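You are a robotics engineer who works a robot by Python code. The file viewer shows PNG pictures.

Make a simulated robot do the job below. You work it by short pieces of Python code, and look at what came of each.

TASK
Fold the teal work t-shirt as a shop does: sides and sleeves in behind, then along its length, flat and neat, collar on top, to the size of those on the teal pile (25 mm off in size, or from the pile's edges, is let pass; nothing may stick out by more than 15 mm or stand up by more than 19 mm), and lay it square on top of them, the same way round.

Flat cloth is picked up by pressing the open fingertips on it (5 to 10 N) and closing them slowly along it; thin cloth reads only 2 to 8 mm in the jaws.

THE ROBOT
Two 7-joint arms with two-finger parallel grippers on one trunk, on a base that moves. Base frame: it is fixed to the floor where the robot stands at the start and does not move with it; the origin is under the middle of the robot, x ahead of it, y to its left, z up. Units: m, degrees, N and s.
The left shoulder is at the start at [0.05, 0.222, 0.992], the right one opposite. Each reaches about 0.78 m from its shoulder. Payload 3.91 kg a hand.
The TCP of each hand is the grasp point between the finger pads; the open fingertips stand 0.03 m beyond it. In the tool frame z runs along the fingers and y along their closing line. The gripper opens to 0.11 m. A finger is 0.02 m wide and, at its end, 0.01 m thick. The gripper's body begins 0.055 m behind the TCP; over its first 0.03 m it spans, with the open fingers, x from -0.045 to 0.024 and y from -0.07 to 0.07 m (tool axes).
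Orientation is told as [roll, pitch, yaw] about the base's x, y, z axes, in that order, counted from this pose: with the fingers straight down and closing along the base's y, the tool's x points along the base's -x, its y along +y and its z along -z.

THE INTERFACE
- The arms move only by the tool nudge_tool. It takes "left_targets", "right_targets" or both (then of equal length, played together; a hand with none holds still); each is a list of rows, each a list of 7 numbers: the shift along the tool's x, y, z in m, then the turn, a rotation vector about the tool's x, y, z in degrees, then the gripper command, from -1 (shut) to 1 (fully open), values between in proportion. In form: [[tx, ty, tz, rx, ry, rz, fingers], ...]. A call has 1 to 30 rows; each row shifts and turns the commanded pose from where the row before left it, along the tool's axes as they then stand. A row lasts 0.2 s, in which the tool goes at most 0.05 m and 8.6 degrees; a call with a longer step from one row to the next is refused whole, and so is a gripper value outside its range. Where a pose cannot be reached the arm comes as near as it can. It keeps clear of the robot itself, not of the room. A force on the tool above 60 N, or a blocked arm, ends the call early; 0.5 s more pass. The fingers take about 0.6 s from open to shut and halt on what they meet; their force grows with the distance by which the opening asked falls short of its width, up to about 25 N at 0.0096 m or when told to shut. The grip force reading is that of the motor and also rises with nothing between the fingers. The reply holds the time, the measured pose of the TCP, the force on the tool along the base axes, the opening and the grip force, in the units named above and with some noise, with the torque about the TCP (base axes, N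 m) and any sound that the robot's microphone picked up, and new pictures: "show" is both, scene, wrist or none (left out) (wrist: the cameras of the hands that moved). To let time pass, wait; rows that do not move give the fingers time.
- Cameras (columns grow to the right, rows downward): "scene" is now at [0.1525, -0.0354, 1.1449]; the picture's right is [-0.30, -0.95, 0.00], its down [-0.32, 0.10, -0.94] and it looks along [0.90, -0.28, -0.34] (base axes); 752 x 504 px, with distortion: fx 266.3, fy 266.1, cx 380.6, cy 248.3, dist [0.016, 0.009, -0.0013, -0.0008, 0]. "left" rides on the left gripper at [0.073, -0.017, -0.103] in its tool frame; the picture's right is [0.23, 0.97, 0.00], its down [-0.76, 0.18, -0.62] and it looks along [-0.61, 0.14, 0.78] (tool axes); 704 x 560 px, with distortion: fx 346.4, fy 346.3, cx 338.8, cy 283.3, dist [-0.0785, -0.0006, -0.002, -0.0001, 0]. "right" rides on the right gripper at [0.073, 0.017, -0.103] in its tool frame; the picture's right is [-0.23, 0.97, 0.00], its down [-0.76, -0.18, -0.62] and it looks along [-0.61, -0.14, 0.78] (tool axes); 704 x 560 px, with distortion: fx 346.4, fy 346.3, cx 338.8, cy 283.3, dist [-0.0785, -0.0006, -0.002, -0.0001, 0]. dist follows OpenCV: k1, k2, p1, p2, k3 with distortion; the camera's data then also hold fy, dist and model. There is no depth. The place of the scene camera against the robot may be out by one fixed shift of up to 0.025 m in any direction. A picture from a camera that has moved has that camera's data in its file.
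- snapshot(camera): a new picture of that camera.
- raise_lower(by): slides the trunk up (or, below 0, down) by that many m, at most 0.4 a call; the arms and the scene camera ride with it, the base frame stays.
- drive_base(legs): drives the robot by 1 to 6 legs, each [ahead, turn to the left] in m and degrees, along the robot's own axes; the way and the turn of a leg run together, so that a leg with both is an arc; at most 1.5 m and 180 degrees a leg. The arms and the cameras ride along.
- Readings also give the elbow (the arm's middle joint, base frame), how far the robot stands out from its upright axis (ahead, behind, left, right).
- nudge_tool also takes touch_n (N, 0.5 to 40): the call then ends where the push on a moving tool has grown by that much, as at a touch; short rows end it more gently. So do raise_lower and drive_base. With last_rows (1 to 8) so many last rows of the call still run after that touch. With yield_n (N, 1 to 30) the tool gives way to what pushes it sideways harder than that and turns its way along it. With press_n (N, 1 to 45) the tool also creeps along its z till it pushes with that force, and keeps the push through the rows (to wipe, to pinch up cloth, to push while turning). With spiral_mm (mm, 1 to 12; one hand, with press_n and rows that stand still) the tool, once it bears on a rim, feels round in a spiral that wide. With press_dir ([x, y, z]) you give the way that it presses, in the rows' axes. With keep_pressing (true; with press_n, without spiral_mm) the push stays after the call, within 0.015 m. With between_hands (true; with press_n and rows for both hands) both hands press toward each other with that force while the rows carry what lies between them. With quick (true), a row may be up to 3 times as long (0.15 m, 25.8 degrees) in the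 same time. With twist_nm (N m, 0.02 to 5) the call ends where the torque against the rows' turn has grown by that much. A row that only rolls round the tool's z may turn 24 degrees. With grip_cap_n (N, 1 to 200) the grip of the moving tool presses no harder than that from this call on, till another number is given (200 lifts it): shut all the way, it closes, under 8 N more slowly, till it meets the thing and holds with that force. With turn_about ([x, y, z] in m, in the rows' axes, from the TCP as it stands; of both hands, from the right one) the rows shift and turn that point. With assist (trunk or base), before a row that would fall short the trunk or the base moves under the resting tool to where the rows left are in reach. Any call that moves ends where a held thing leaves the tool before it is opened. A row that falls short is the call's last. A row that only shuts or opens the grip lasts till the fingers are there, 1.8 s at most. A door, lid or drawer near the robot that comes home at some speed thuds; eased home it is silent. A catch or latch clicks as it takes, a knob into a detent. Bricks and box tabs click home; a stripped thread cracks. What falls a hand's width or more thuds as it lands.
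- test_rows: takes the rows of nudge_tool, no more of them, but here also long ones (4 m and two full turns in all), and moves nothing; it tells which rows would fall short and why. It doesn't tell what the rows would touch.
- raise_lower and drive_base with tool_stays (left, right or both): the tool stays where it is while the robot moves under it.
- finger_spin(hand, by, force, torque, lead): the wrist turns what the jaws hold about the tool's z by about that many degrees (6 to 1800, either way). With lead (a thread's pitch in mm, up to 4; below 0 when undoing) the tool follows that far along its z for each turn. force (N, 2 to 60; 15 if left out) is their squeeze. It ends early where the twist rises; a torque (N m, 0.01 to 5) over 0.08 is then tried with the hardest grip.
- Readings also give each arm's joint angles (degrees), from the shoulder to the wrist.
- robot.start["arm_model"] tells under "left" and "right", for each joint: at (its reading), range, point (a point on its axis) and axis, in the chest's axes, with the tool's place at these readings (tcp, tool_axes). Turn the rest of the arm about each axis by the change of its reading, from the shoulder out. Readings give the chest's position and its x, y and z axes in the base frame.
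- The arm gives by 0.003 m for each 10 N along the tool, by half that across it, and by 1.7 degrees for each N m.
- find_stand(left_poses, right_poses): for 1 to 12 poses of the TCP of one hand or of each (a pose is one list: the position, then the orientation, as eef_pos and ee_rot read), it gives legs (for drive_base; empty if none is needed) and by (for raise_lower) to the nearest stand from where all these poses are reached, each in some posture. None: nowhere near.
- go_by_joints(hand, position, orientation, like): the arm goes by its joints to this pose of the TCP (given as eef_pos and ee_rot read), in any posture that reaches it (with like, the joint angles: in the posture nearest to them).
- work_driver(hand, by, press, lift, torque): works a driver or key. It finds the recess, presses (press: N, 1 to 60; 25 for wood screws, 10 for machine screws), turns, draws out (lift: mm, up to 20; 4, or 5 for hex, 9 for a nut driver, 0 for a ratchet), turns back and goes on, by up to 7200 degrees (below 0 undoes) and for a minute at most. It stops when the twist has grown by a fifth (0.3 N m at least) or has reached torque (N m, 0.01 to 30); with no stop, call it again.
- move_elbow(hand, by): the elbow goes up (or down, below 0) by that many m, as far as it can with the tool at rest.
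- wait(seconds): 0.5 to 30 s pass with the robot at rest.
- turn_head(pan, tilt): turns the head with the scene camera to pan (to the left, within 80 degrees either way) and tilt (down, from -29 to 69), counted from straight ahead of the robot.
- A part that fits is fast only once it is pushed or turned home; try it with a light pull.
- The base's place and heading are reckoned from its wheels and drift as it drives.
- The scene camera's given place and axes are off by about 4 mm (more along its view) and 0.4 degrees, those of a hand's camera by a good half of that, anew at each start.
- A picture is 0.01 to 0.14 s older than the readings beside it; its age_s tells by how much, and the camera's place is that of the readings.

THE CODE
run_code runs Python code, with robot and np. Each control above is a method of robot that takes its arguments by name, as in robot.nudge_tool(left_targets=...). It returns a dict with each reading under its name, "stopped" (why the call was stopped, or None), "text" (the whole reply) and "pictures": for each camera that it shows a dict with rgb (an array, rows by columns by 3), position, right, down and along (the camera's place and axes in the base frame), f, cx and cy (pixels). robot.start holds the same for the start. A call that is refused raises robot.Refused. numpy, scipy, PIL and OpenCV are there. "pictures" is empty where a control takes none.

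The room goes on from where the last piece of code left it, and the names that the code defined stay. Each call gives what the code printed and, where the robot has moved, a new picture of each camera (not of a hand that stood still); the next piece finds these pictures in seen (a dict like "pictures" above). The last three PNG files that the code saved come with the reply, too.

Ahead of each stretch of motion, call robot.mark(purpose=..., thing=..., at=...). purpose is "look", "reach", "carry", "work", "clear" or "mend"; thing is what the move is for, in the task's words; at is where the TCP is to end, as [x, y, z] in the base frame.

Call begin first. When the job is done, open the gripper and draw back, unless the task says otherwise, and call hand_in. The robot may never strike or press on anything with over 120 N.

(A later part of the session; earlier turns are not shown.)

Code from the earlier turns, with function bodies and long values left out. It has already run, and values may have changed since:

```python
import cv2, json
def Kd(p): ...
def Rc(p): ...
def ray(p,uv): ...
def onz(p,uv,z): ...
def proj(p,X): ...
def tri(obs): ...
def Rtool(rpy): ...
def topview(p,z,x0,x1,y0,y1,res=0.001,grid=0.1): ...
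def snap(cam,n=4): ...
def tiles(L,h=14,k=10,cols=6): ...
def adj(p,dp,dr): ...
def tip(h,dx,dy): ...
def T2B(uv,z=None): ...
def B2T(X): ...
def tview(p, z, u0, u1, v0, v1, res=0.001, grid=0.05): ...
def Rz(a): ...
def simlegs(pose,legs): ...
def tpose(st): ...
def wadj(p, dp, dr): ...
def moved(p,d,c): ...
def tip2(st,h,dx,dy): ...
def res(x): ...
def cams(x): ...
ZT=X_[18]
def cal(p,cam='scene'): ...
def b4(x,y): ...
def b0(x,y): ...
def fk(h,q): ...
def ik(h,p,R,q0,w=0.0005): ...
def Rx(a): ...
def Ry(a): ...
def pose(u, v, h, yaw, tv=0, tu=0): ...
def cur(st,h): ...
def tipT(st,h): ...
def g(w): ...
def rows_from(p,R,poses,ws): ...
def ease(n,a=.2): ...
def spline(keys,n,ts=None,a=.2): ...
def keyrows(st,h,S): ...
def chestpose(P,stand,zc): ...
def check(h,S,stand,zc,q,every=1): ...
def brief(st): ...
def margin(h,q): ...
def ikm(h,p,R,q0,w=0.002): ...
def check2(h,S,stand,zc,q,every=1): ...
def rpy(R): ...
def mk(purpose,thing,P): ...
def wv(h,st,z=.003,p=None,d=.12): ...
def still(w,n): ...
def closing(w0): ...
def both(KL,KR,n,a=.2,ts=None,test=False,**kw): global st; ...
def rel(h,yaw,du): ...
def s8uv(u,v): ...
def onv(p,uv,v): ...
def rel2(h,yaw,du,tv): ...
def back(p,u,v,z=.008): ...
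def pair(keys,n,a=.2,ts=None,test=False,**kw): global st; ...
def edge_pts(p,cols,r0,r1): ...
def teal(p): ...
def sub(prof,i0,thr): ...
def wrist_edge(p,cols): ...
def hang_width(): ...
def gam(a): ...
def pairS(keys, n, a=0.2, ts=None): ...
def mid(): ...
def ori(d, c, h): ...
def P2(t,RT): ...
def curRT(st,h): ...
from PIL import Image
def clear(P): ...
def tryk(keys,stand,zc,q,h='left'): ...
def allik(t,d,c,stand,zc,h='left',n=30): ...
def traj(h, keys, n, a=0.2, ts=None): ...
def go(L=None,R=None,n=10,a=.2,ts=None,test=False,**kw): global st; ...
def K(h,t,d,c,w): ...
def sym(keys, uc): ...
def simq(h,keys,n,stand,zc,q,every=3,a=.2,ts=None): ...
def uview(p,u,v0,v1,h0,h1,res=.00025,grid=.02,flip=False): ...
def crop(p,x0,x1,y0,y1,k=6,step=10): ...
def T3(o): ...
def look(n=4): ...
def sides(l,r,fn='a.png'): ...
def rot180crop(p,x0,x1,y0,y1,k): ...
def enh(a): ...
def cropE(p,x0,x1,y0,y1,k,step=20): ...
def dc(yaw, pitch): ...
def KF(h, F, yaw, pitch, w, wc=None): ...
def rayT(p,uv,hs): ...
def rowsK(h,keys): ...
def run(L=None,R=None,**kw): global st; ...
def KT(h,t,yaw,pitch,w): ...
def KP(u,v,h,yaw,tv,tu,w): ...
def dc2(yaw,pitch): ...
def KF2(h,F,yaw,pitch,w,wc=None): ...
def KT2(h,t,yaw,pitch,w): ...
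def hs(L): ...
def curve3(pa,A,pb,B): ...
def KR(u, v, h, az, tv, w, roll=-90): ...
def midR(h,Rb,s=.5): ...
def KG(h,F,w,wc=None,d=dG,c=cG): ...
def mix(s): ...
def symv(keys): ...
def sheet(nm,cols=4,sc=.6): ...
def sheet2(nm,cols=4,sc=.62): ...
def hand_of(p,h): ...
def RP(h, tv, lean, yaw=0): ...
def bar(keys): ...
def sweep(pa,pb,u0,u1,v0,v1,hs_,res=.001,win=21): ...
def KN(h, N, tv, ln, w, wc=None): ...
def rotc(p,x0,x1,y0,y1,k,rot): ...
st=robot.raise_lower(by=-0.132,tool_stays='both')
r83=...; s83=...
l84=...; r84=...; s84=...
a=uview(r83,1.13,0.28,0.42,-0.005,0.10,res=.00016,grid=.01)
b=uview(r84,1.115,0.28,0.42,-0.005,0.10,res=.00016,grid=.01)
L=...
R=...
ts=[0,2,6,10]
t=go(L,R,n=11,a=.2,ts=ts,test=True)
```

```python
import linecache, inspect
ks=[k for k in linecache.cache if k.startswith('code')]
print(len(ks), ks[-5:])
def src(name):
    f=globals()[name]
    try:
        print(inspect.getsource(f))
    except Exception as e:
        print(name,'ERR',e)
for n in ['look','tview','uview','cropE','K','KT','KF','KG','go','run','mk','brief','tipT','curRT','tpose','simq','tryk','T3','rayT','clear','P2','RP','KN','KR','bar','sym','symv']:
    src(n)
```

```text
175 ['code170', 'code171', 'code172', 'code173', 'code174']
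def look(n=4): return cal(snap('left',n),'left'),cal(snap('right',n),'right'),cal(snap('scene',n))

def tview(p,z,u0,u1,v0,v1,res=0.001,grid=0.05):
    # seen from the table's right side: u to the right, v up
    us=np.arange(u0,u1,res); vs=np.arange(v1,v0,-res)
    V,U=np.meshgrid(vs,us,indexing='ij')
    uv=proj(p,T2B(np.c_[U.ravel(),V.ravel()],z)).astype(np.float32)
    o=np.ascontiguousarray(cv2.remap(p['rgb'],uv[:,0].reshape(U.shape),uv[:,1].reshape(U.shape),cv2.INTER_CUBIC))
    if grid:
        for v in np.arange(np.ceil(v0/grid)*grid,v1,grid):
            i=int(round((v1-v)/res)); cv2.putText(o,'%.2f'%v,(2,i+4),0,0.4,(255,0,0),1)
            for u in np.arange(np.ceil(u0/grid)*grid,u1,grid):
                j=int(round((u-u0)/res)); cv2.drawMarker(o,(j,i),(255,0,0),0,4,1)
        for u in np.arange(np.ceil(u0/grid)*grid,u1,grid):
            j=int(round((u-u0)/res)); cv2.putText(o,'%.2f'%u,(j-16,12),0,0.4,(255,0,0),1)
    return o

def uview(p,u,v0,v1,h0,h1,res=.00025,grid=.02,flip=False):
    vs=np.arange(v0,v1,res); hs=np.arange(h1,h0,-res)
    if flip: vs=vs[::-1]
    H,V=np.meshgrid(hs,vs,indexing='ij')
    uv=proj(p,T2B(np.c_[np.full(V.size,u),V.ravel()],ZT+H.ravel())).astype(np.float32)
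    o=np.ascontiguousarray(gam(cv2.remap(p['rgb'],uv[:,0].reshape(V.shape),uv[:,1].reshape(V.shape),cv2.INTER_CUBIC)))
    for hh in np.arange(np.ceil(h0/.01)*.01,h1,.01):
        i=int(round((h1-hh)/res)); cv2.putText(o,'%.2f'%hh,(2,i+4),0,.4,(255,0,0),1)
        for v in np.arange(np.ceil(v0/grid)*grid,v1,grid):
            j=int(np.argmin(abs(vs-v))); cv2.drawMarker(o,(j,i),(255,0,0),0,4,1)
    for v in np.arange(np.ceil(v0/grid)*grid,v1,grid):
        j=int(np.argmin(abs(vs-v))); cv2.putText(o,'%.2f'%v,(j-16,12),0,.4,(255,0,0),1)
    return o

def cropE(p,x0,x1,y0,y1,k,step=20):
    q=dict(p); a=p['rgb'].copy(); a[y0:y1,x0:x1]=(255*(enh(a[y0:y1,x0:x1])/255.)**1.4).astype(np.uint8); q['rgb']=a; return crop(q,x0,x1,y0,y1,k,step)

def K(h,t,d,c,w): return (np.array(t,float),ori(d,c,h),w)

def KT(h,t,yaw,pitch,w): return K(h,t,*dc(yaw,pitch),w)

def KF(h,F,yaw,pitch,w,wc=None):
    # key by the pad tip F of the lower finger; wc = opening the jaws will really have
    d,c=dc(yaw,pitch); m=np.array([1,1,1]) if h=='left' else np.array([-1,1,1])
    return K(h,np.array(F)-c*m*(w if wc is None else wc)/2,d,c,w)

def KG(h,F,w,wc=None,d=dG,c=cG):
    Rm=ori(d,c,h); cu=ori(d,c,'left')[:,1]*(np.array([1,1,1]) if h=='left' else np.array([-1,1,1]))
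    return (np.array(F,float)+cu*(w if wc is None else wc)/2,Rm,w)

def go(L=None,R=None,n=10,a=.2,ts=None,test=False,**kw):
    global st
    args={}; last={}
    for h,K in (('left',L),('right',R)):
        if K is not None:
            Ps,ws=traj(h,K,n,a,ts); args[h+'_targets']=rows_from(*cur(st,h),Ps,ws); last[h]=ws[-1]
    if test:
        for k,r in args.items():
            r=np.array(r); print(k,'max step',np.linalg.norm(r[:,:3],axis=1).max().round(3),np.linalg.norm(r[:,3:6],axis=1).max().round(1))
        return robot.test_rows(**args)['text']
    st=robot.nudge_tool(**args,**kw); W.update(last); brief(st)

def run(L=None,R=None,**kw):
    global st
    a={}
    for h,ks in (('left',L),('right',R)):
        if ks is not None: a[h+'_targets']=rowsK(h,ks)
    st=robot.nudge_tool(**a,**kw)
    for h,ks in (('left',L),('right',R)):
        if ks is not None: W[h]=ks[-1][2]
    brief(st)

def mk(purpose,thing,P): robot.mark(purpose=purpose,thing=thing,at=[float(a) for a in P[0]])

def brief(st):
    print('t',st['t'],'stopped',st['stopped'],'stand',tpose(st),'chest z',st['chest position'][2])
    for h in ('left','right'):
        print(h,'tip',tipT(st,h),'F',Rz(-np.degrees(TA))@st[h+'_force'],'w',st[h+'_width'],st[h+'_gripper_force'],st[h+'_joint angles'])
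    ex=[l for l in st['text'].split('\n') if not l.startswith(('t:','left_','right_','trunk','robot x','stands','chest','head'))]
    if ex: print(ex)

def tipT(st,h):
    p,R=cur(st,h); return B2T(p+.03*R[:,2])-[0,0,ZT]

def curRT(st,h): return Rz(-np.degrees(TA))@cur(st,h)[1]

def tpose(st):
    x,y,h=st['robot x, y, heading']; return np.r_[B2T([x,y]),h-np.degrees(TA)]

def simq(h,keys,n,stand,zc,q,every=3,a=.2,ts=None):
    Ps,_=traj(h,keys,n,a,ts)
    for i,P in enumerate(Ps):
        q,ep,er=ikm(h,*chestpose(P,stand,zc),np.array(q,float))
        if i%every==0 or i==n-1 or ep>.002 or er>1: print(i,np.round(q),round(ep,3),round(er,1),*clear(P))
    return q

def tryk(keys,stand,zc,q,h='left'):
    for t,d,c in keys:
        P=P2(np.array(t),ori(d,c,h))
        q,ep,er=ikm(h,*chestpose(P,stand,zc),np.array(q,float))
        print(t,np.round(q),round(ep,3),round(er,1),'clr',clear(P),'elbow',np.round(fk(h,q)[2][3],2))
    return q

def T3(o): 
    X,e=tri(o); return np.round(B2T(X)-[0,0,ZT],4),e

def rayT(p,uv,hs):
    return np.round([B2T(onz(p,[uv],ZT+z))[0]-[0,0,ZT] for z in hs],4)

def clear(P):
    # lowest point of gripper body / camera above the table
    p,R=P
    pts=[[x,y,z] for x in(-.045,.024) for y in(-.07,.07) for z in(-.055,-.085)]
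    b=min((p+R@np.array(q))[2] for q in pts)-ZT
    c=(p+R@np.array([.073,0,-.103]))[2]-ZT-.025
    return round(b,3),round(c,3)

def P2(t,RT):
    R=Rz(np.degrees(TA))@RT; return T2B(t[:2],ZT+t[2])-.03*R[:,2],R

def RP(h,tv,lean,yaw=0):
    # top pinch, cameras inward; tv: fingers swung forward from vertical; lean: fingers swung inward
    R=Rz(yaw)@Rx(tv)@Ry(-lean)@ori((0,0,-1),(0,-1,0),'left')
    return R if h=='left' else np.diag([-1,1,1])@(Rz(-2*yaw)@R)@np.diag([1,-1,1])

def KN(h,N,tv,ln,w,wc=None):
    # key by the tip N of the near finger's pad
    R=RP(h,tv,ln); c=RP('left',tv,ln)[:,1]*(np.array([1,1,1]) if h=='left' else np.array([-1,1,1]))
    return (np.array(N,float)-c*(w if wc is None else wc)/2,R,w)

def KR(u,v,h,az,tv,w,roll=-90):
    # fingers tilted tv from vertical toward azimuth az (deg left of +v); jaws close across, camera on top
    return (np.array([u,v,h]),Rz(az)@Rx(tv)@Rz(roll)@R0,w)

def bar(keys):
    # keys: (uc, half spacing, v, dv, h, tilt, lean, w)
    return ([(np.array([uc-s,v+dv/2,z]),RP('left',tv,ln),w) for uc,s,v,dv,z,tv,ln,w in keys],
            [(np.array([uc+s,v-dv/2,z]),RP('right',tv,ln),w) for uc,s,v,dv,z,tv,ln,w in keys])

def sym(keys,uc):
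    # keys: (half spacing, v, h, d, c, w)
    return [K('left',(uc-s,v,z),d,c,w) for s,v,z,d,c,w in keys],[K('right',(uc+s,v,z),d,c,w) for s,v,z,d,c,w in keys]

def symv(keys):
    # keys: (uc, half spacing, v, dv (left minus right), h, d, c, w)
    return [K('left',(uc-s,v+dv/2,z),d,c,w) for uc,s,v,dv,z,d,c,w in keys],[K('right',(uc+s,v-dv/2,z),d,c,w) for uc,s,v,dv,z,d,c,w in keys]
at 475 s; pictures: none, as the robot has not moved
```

```python
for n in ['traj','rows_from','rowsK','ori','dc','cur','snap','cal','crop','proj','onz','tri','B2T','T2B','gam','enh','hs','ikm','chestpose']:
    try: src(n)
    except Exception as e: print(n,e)
brief(st)
l87,r87,s87=look(4)
from PIL import Image
Image.fromarray(gam(l87['rgb'])).save('a.png')
Image.fromarray(gam(r87['rgb'])).save('b.png')
Image.fromarray(cv2.resize(s87['rgb'],None,fx=2,fy=2,interpolation=cv2.INTER_CUBIC)).save('c.png')
```

```text
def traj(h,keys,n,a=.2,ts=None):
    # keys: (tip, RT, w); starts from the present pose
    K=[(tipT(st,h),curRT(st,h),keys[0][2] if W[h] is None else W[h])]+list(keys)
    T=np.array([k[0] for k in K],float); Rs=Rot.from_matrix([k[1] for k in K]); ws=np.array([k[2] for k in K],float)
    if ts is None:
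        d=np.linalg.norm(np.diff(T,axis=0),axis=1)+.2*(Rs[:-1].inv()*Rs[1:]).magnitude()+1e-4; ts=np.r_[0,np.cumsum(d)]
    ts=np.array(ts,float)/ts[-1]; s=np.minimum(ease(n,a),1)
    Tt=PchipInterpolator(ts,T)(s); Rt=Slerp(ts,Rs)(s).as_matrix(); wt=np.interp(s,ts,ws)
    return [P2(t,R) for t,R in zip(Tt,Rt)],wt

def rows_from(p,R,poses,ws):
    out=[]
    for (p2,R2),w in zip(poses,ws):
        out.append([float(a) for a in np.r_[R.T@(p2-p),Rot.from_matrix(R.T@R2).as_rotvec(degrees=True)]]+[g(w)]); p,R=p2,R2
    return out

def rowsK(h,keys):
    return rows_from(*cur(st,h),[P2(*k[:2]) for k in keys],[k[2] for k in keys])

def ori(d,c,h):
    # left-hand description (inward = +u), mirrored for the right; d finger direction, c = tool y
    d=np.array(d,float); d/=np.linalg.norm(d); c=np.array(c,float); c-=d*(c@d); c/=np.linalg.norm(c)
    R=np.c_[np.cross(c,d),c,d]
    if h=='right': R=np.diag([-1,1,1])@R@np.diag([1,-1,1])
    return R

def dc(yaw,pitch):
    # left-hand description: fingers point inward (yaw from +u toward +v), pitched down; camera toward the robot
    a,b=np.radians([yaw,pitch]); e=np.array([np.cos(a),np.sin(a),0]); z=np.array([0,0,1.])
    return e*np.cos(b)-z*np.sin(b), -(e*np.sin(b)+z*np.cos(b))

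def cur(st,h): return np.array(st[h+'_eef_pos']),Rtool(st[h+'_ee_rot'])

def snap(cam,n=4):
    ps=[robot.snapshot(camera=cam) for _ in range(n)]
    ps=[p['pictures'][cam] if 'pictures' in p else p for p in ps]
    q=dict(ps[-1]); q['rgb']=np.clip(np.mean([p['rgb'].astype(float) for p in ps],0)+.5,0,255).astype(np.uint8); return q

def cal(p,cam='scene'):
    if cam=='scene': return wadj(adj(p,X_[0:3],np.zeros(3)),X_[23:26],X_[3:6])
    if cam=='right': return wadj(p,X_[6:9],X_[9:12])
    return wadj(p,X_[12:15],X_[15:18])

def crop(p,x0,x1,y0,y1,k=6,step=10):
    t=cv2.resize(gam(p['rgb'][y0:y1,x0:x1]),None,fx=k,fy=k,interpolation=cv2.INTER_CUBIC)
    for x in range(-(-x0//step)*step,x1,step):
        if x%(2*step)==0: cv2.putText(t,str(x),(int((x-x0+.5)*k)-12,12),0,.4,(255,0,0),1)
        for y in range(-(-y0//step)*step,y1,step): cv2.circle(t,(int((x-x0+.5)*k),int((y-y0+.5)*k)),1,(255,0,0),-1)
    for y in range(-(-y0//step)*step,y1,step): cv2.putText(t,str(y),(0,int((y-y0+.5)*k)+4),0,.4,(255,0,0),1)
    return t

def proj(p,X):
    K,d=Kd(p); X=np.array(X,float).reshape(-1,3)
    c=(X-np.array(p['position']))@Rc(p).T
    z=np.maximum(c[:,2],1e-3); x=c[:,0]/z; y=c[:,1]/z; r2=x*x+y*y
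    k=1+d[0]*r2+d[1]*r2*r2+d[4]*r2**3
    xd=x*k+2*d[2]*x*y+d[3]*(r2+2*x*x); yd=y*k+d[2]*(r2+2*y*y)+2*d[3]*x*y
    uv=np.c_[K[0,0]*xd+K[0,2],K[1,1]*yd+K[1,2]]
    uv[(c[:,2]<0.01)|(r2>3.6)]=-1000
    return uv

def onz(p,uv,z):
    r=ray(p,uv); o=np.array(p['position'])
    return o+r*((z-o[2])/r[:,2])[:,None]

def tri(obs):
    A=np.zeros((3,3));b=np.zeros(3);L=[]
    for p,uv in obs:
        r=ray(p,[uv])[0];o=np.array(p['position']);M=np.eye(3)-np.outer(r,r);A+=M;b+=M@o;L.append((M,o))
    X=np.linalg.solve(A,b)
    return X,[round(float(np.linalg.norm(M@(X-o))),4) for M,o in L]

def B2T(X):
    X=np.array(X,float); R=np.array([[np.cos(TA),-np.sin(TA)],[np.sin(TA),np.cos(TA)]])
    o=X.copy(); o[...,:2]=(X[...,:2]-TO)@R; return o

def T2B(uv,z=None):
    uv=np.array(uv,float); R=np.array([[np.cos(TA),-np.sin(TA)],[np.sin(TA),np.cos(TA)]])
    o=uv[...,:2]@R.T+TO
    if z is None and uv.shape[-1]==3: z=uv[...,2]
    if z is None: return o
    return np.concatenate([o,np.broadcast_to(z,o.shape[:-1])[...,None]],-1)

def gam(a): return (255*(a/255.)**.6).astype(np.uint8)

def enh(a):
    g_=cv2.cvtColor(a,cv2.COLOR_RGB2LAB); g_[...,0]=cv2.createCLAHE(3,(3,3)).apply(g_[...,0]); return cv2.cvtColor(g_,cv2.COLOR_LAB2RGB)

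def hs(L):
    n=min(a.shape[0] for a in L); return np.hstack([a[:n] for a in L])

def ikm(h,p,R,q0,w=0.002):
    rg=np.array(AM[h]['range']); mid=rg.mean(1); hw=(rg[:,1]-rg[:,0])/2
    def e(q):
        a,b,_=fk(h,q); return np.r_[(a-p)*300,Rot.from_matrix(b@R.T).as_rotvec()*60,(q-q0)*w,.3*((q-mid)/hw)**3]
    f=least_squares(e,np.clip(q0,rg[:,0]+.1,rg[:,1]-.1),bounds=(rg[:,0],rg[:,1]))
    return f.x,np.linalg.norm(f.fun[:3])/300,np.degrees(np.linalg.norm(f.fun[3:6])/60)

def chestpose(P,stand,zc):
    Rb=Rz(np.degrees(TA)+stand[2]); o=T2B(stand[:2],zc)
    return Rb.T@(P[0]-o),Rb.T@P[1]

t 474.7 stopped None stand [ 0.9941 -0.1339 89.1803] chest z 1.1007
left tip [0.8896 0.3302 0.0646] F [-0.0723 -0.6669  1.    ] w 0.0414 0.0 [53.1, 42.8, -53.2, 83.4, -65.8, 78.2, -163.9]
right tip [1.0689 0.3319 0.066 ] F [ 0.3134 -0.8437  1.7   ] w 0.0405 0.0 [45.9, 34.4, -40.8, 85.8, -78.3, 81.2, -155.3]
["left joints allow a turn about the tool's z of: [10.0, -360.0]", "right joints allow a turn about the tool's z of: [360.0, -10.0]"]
at 475 s; pictures: a.png, b.png, c.png
```

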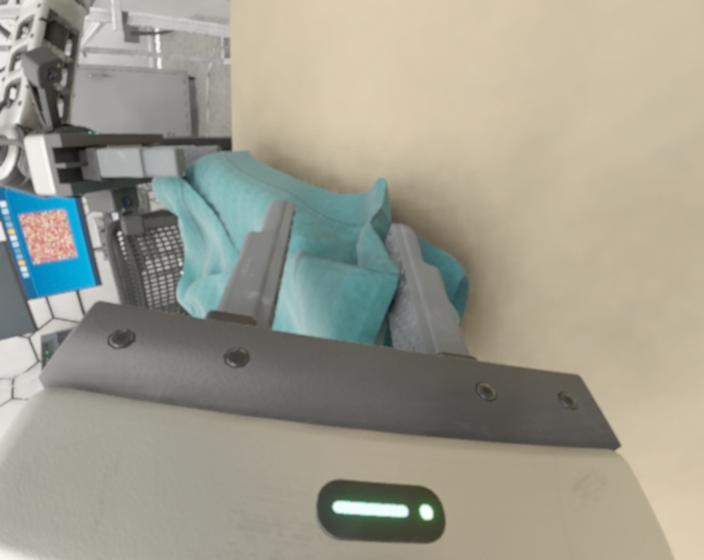

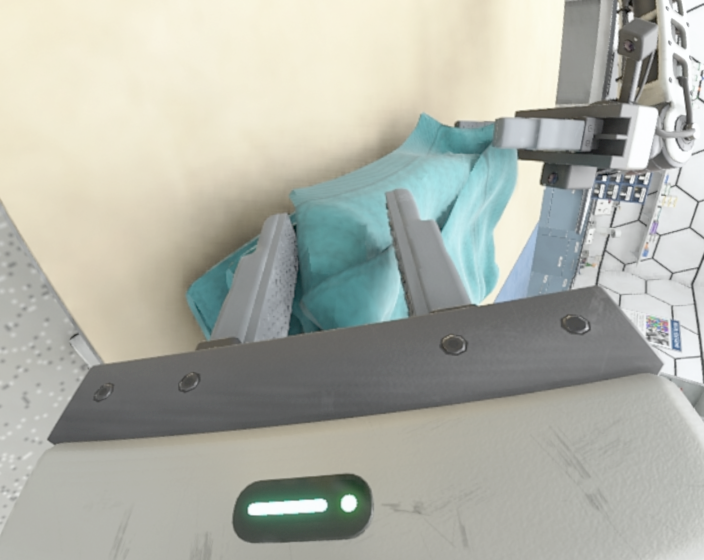

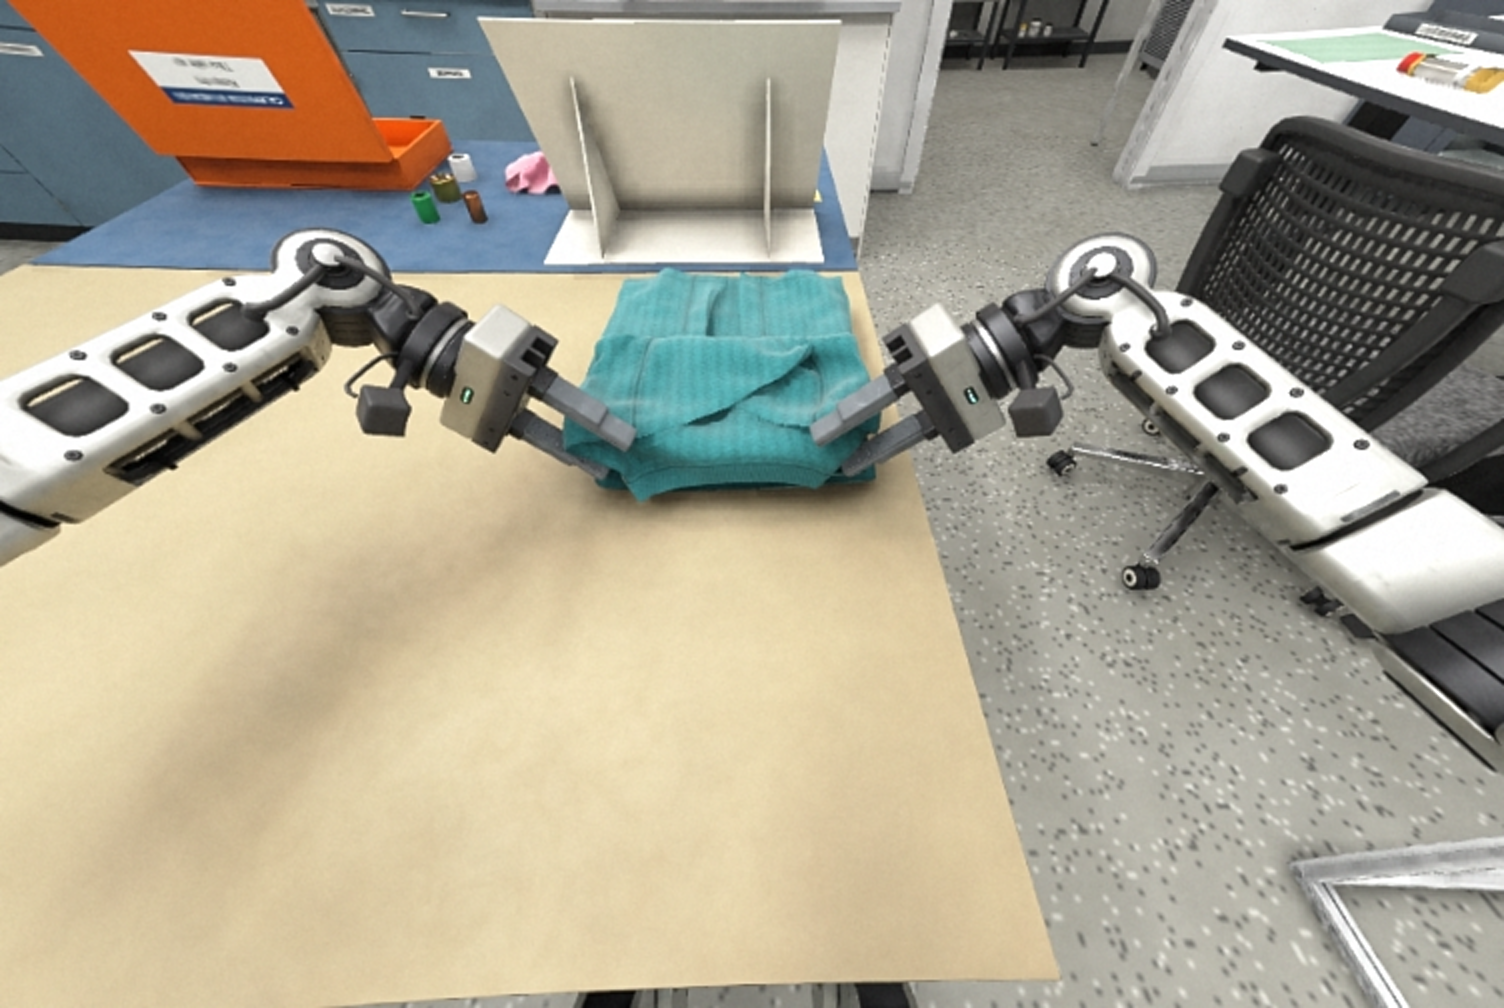

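```python
l87,r87,s87=look(8)
Image.fromarray(cropE(r87,170,430,150,370,5,20)).save('a.png')
Image.fromarray(cropE(s87,265,465,150,270,7,10)).save('b.png')
Image.fromarray(cropE(l87,130,480,110,370,4,20)).save('c.png')
```

```text
at 475 s; pictures: a.png, b.png, c.png
```

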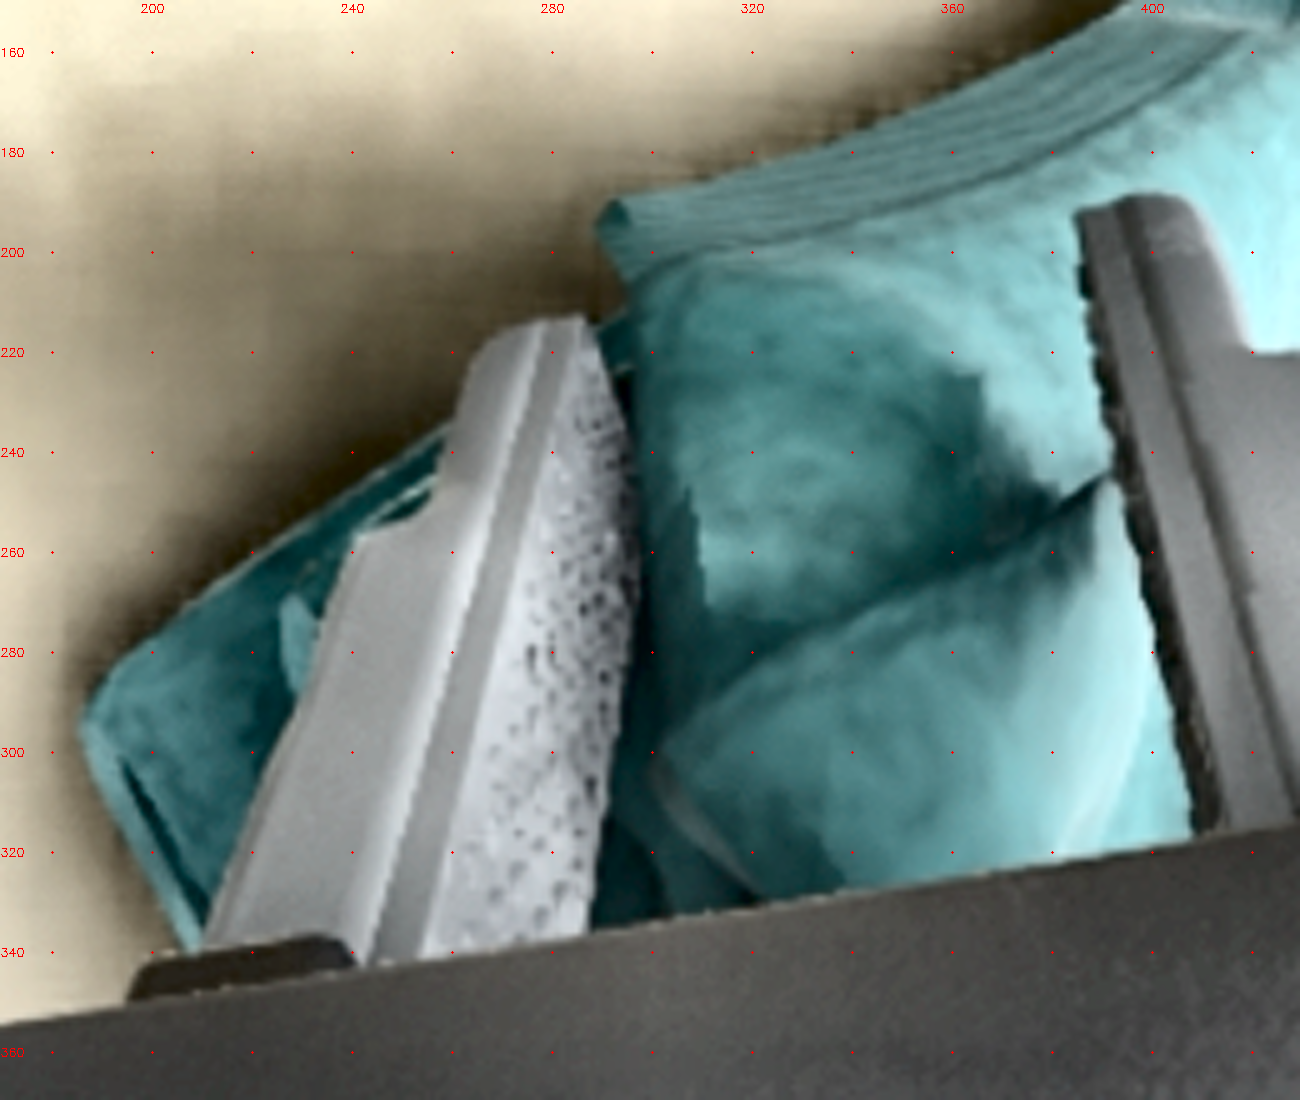

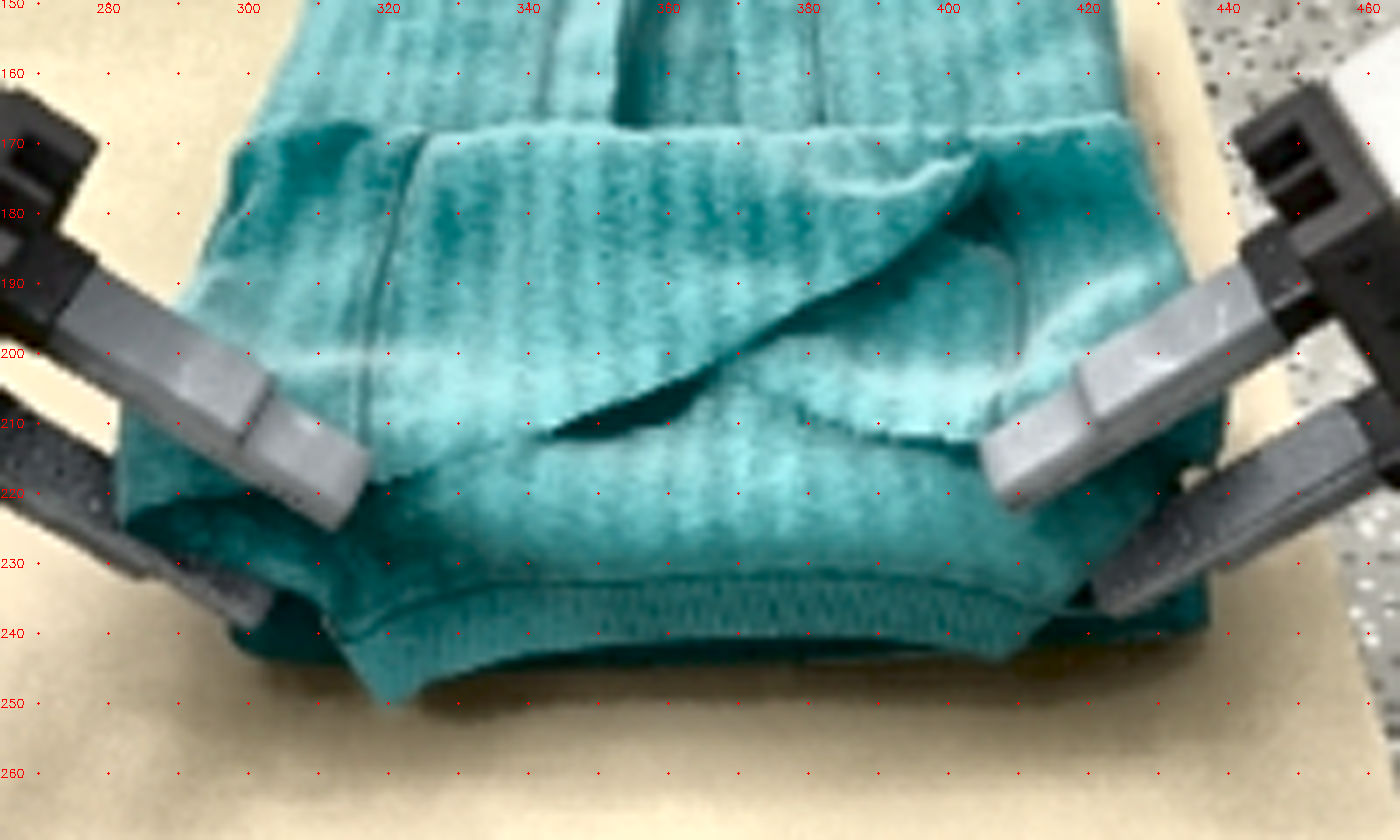

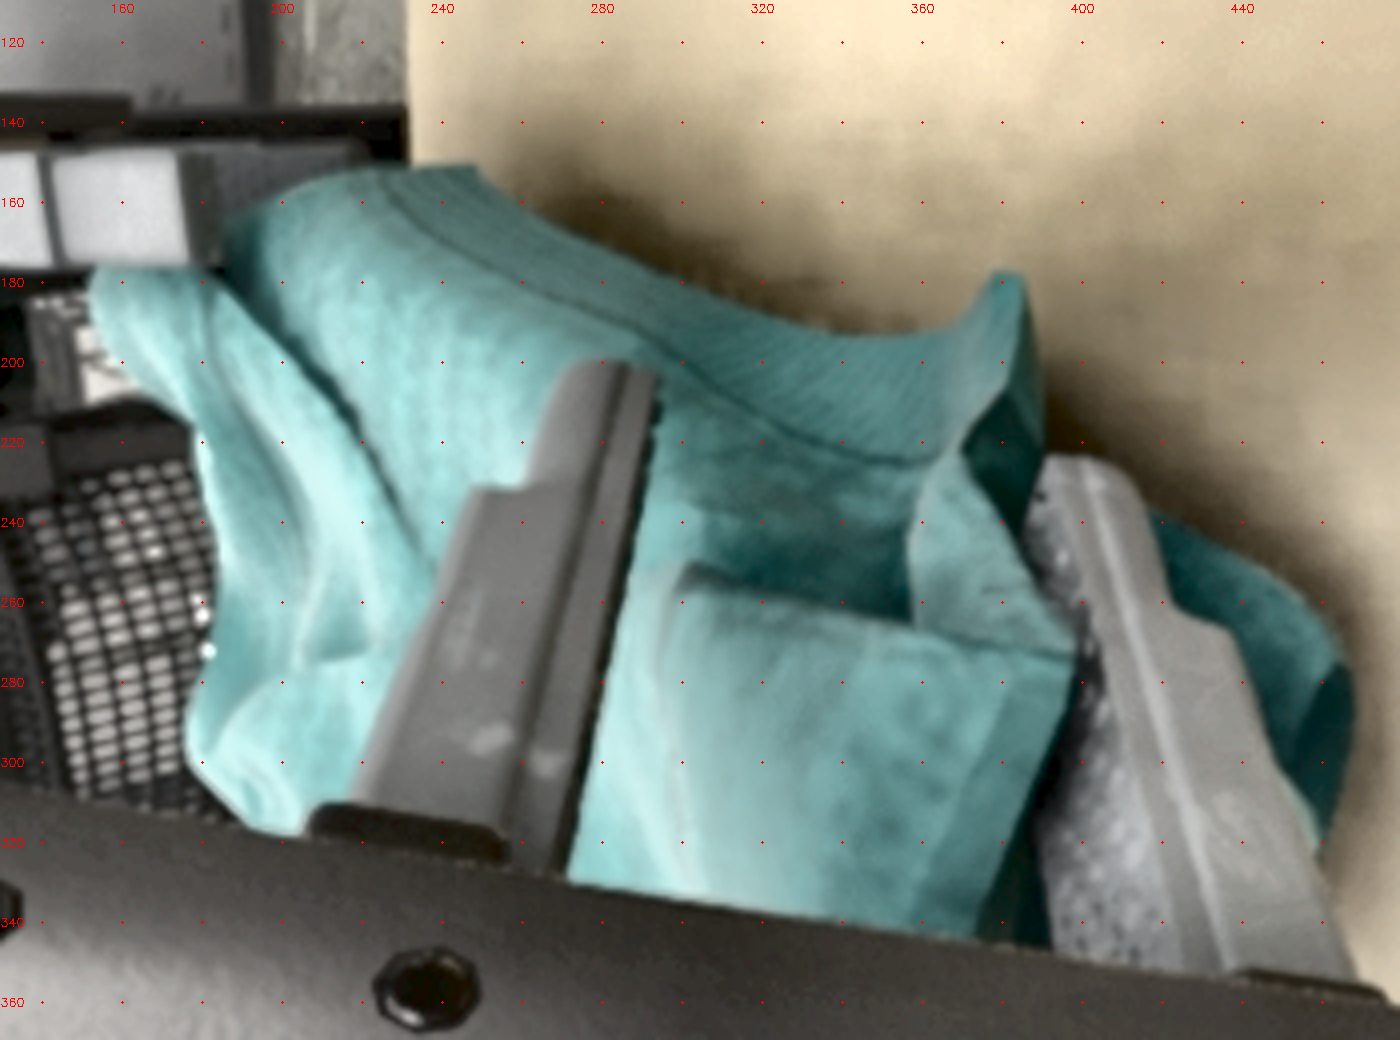

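```python
print('R corner',T3([(r87,(301,302)),(s87,(432.5,217.5))]))
print('R neck',T3([(r87,(298,205)),(s87,(416,236.5))]))
print('R collar tip',T3([(r87,(290,193)),(s87,(408,244))]))
print('R collar tip',T3([(l87,(248,151)),(s87,(408,244))]))
print('R seam top',T3([(r87,(391,246)),(s87,(406,213))]))
print('L corner',T3([(l87,(397,274)),(s87,(283,225))]))
print('L neck',T3([(l87,(368,223)),(s87,(314,241))]))
print('L collar tip',T3([(l87,(381,178)),(s87,(320,250))]),T3([(r87,(423,114)),(s87,(320,250))]))
def pad(h,st=None,w=None):
    st=st or globals()['st']
    t=tipT(st,h); R=curRT(st,h); w=st[h+'_width'] if w is None else w
    out={}
    for s in (1,-1):
        c=t+s*R[:,1]*w/2
        out[s]=np.round([c+R[:,0]*a-R[:,2]*b for b in (0,.04) for a in (-.01,.01)],4)
    return out
print(pad('right')); print(pad('left'))
print(B2T(r87['position'])-[0,0,ZT],B2T(l87['position'])-[0,0,ZT],B2T(s87['position'])-[0,0,ZT])
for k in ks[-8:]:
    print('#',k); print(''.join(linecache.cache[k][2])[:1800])
```

```text
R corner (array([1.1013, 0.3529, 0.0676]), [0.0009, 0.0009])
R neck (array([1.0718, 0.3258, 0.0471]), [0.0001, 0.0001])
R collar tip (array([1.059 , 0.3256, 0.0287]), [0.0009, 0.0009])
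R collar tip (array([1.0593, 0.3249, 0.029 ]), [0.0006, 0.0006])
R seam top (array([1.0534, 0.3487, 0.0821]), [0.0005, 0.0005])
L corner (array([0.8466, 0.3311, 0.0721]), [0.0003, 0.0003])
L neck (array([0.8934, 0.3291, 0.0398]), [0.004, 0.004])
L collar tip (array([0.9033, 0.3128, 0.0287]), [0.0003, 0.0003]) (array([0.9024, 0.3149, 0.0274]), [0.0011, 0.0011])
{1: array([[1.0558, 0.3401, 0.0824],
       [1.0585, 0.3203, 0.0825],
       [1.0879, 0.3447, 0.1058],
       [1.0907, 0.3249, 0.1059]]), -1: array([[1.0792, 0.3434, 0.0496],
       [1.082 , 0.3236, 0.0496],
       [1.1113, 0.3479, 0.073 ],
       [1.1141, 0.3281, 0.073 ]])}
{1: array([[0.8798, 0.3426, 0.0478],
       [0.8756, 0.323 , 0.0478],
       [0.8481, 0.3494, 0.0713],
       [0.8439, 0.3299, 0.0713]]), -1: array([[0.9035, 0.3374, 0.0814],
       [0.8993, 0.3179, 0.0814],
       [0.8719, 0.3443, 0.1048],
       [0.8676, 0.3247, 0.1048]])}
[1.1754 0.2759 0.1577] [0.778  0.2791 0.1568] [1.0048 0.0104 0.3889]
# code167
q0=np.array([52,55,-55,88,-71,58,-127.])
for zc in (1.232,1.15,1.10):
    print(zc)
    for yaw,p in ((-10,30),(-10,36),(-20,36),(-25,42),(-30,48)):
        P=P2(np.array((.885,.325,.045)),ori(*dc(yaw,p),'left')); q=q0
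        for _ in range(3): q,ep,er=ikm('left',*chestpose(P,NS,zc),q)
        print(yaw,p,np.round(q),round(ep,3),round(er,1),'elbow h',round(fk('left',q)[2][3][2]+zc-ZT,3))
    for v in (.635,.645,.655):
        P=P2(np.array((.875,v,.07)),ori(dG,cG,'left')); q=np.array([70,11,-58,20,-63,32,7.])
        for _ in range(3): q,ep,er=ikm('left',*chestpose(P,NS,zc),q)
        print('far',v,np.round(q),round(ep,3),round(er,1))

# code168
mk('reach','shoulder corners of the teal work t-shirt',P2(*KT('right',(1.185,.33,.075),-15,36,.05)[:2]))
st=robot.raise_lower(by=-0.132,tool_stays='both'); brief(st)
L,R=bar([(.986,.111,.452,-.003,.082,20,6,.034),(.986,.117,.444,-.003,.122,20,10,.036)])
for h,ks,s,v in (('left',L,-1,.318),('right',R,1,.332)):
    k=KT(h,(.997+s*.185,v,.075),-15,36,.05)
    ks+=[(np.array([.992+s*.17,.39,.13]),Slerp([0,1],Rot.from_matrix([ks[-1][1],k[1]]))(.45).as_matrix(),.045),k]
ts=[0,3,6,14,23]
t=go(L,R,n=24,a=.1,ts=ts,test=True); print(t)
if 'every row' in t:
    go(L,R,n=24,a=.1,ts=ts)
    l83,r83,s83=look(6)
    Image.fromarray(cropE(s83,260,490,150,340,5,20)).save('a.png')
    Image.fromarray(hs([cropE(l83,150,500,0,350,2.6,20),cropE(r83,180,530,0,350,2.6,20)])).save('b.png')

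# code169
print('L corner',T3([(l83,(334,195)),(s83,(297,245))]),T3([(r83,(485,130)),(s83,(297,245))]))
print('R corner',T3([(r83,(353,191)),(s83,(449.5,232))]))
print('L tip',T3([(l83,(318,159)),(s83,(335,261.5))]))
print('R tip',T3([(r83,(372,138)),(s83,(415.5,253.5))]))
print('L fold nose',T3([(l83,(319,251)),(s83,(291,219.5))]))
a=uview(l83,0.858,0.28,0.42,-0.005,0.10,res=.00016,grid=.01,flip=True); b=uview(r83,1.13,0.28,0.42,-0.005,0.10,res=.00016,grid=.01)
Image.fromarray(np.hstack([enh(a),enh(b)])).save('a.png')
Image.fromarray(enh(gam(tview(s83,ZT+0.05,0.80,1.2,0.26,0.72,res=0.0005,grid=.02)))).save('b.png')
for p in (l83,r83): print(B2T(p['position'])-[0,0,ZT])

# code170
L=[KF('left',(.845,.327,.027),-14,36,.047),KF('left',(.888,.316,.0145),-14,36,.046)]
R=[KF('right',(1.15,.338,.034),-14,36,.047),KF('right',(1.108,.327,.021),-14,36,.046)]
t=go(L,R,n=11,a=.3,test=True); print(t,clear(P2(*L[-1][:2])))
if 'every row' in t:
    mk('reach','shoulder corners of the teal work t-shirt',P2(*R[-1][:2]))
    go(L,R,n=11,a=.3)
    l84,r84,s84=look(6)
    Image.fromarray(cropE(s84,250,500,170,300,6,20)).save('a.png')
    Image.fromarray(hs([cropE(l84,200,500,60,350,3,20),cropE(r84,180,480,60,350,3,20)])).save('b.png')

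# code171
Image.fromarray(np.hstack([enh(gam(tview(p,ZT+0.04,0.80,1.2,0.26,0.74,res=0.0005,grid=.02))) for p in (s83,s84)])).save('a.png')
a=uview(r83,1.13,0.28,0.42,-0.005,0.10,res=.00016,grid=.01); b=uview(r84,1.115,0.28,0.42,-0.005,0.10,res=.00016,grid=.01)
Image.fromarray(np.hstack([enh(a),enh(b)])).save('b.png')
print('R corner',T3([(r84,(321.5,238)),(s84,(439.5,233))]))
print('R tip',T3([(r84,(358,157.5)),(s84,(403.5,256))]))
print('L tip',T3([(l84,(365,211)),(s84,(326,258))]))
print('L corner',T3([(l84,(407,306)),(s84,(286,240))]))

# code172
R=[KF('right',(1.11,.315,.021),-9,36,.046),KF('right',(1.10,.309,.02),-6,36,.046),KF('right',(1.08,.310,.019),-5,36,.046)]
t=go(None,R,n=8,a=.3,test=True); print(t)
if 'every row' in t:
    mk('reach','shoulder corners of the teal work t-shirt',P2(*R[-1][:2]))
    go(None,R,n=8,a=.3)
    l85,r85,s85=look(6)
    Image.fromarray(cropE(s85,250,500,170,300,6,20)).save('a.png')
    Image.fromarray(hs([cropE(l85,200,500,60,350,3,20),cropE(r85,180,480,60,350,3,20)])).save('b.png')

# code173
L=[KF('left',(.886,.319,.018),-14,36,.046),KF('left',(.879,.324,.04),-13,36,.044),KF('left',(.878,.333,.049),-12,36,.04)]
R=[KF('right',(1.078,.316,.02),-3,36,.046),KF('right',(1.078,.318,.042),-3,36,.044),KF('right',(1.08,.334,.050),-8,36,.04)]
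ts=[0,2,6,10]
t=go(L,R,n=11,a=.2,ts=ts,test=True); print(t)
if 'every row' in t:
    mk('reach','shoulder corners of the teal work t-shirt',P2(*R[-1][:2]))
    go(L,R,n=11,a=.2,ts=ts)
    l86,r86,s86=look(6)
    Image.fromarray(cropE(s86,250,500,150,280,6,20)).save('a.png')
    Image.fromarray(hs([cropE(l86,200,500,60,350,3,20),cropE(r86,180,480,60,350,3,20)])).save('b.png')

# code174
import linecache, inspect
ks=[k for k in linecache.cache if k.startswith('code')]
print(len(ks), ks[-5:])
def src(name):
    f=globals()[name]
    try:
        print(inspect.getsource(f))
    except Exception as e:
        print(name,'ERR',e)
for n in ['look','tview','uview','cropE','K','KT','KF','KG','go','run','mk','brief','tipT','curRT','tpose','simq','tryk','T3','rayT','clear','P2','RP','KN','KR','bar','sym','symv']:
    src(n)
at 475 s; pictures: none, as the robot has not moved
```

```python
ws=(.034,.029,.023,.017,.012,0,0,0); wc=(.04,.034,.029,.023,.017,.011,.006,.005)
L=[KF('left',(.878,.333+min(i,3)*.001,.0495),-12,36,w,c) for i,(w,c) in enumerate(zip(ws,wc))]
e=ease(8,.3)
R=[KF('right',np.array((1.0806,.3335,.050))+s*np.array((.052,.003,.008)),-8,36,.04) for s in np.minimum(e,1)]
print(robot.test_rows(left_targets=rowsK('left',L),right_targets=rowsK('right',R))['text'])
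mk('reach','shoulder corners of the teal work t-shirt',P2(*R[-1][:2]))
run(L,R)
l88,r88,s88=look(8)
Image.fromarray(cropE(r88,200,480,130,370,5,20)).save('a.png')
Image.fromarray(cropE(s88,265,485,150,270,6,10)).save('b.png')
Image.fromarray(cropE(l88,130,480,110,370,4,20)).save('c.png')
```

```text
every row is in reach
t 476.8 stopped None stand [ 0.9941 -0.1339 89.1803] chest z 1.1007
left tip [0.8798 0.336  0.0524] F [-0.7955  0.1312  1.6   ] w 0.0048 5.0 [52.4, 42.6, -53.2, 80.5, -65.8, 78.9, -166.6]
right tip [1.1209 0.3357 0.0744] F [-0.2223  0.0241 -0.3   ] w 0.0405 0.1 [45.9, 39.3, -37.8, 83.3, -74.3, 85.7, -159.9]
["left joints allow a turn about the tool's z of: [0.0, -360.0]", "right joints allow a turn about the tool's z of: [340.0, -10.0]"]
at 477 s; pictures: scene, right, left, a.png, b.png, c.png
```

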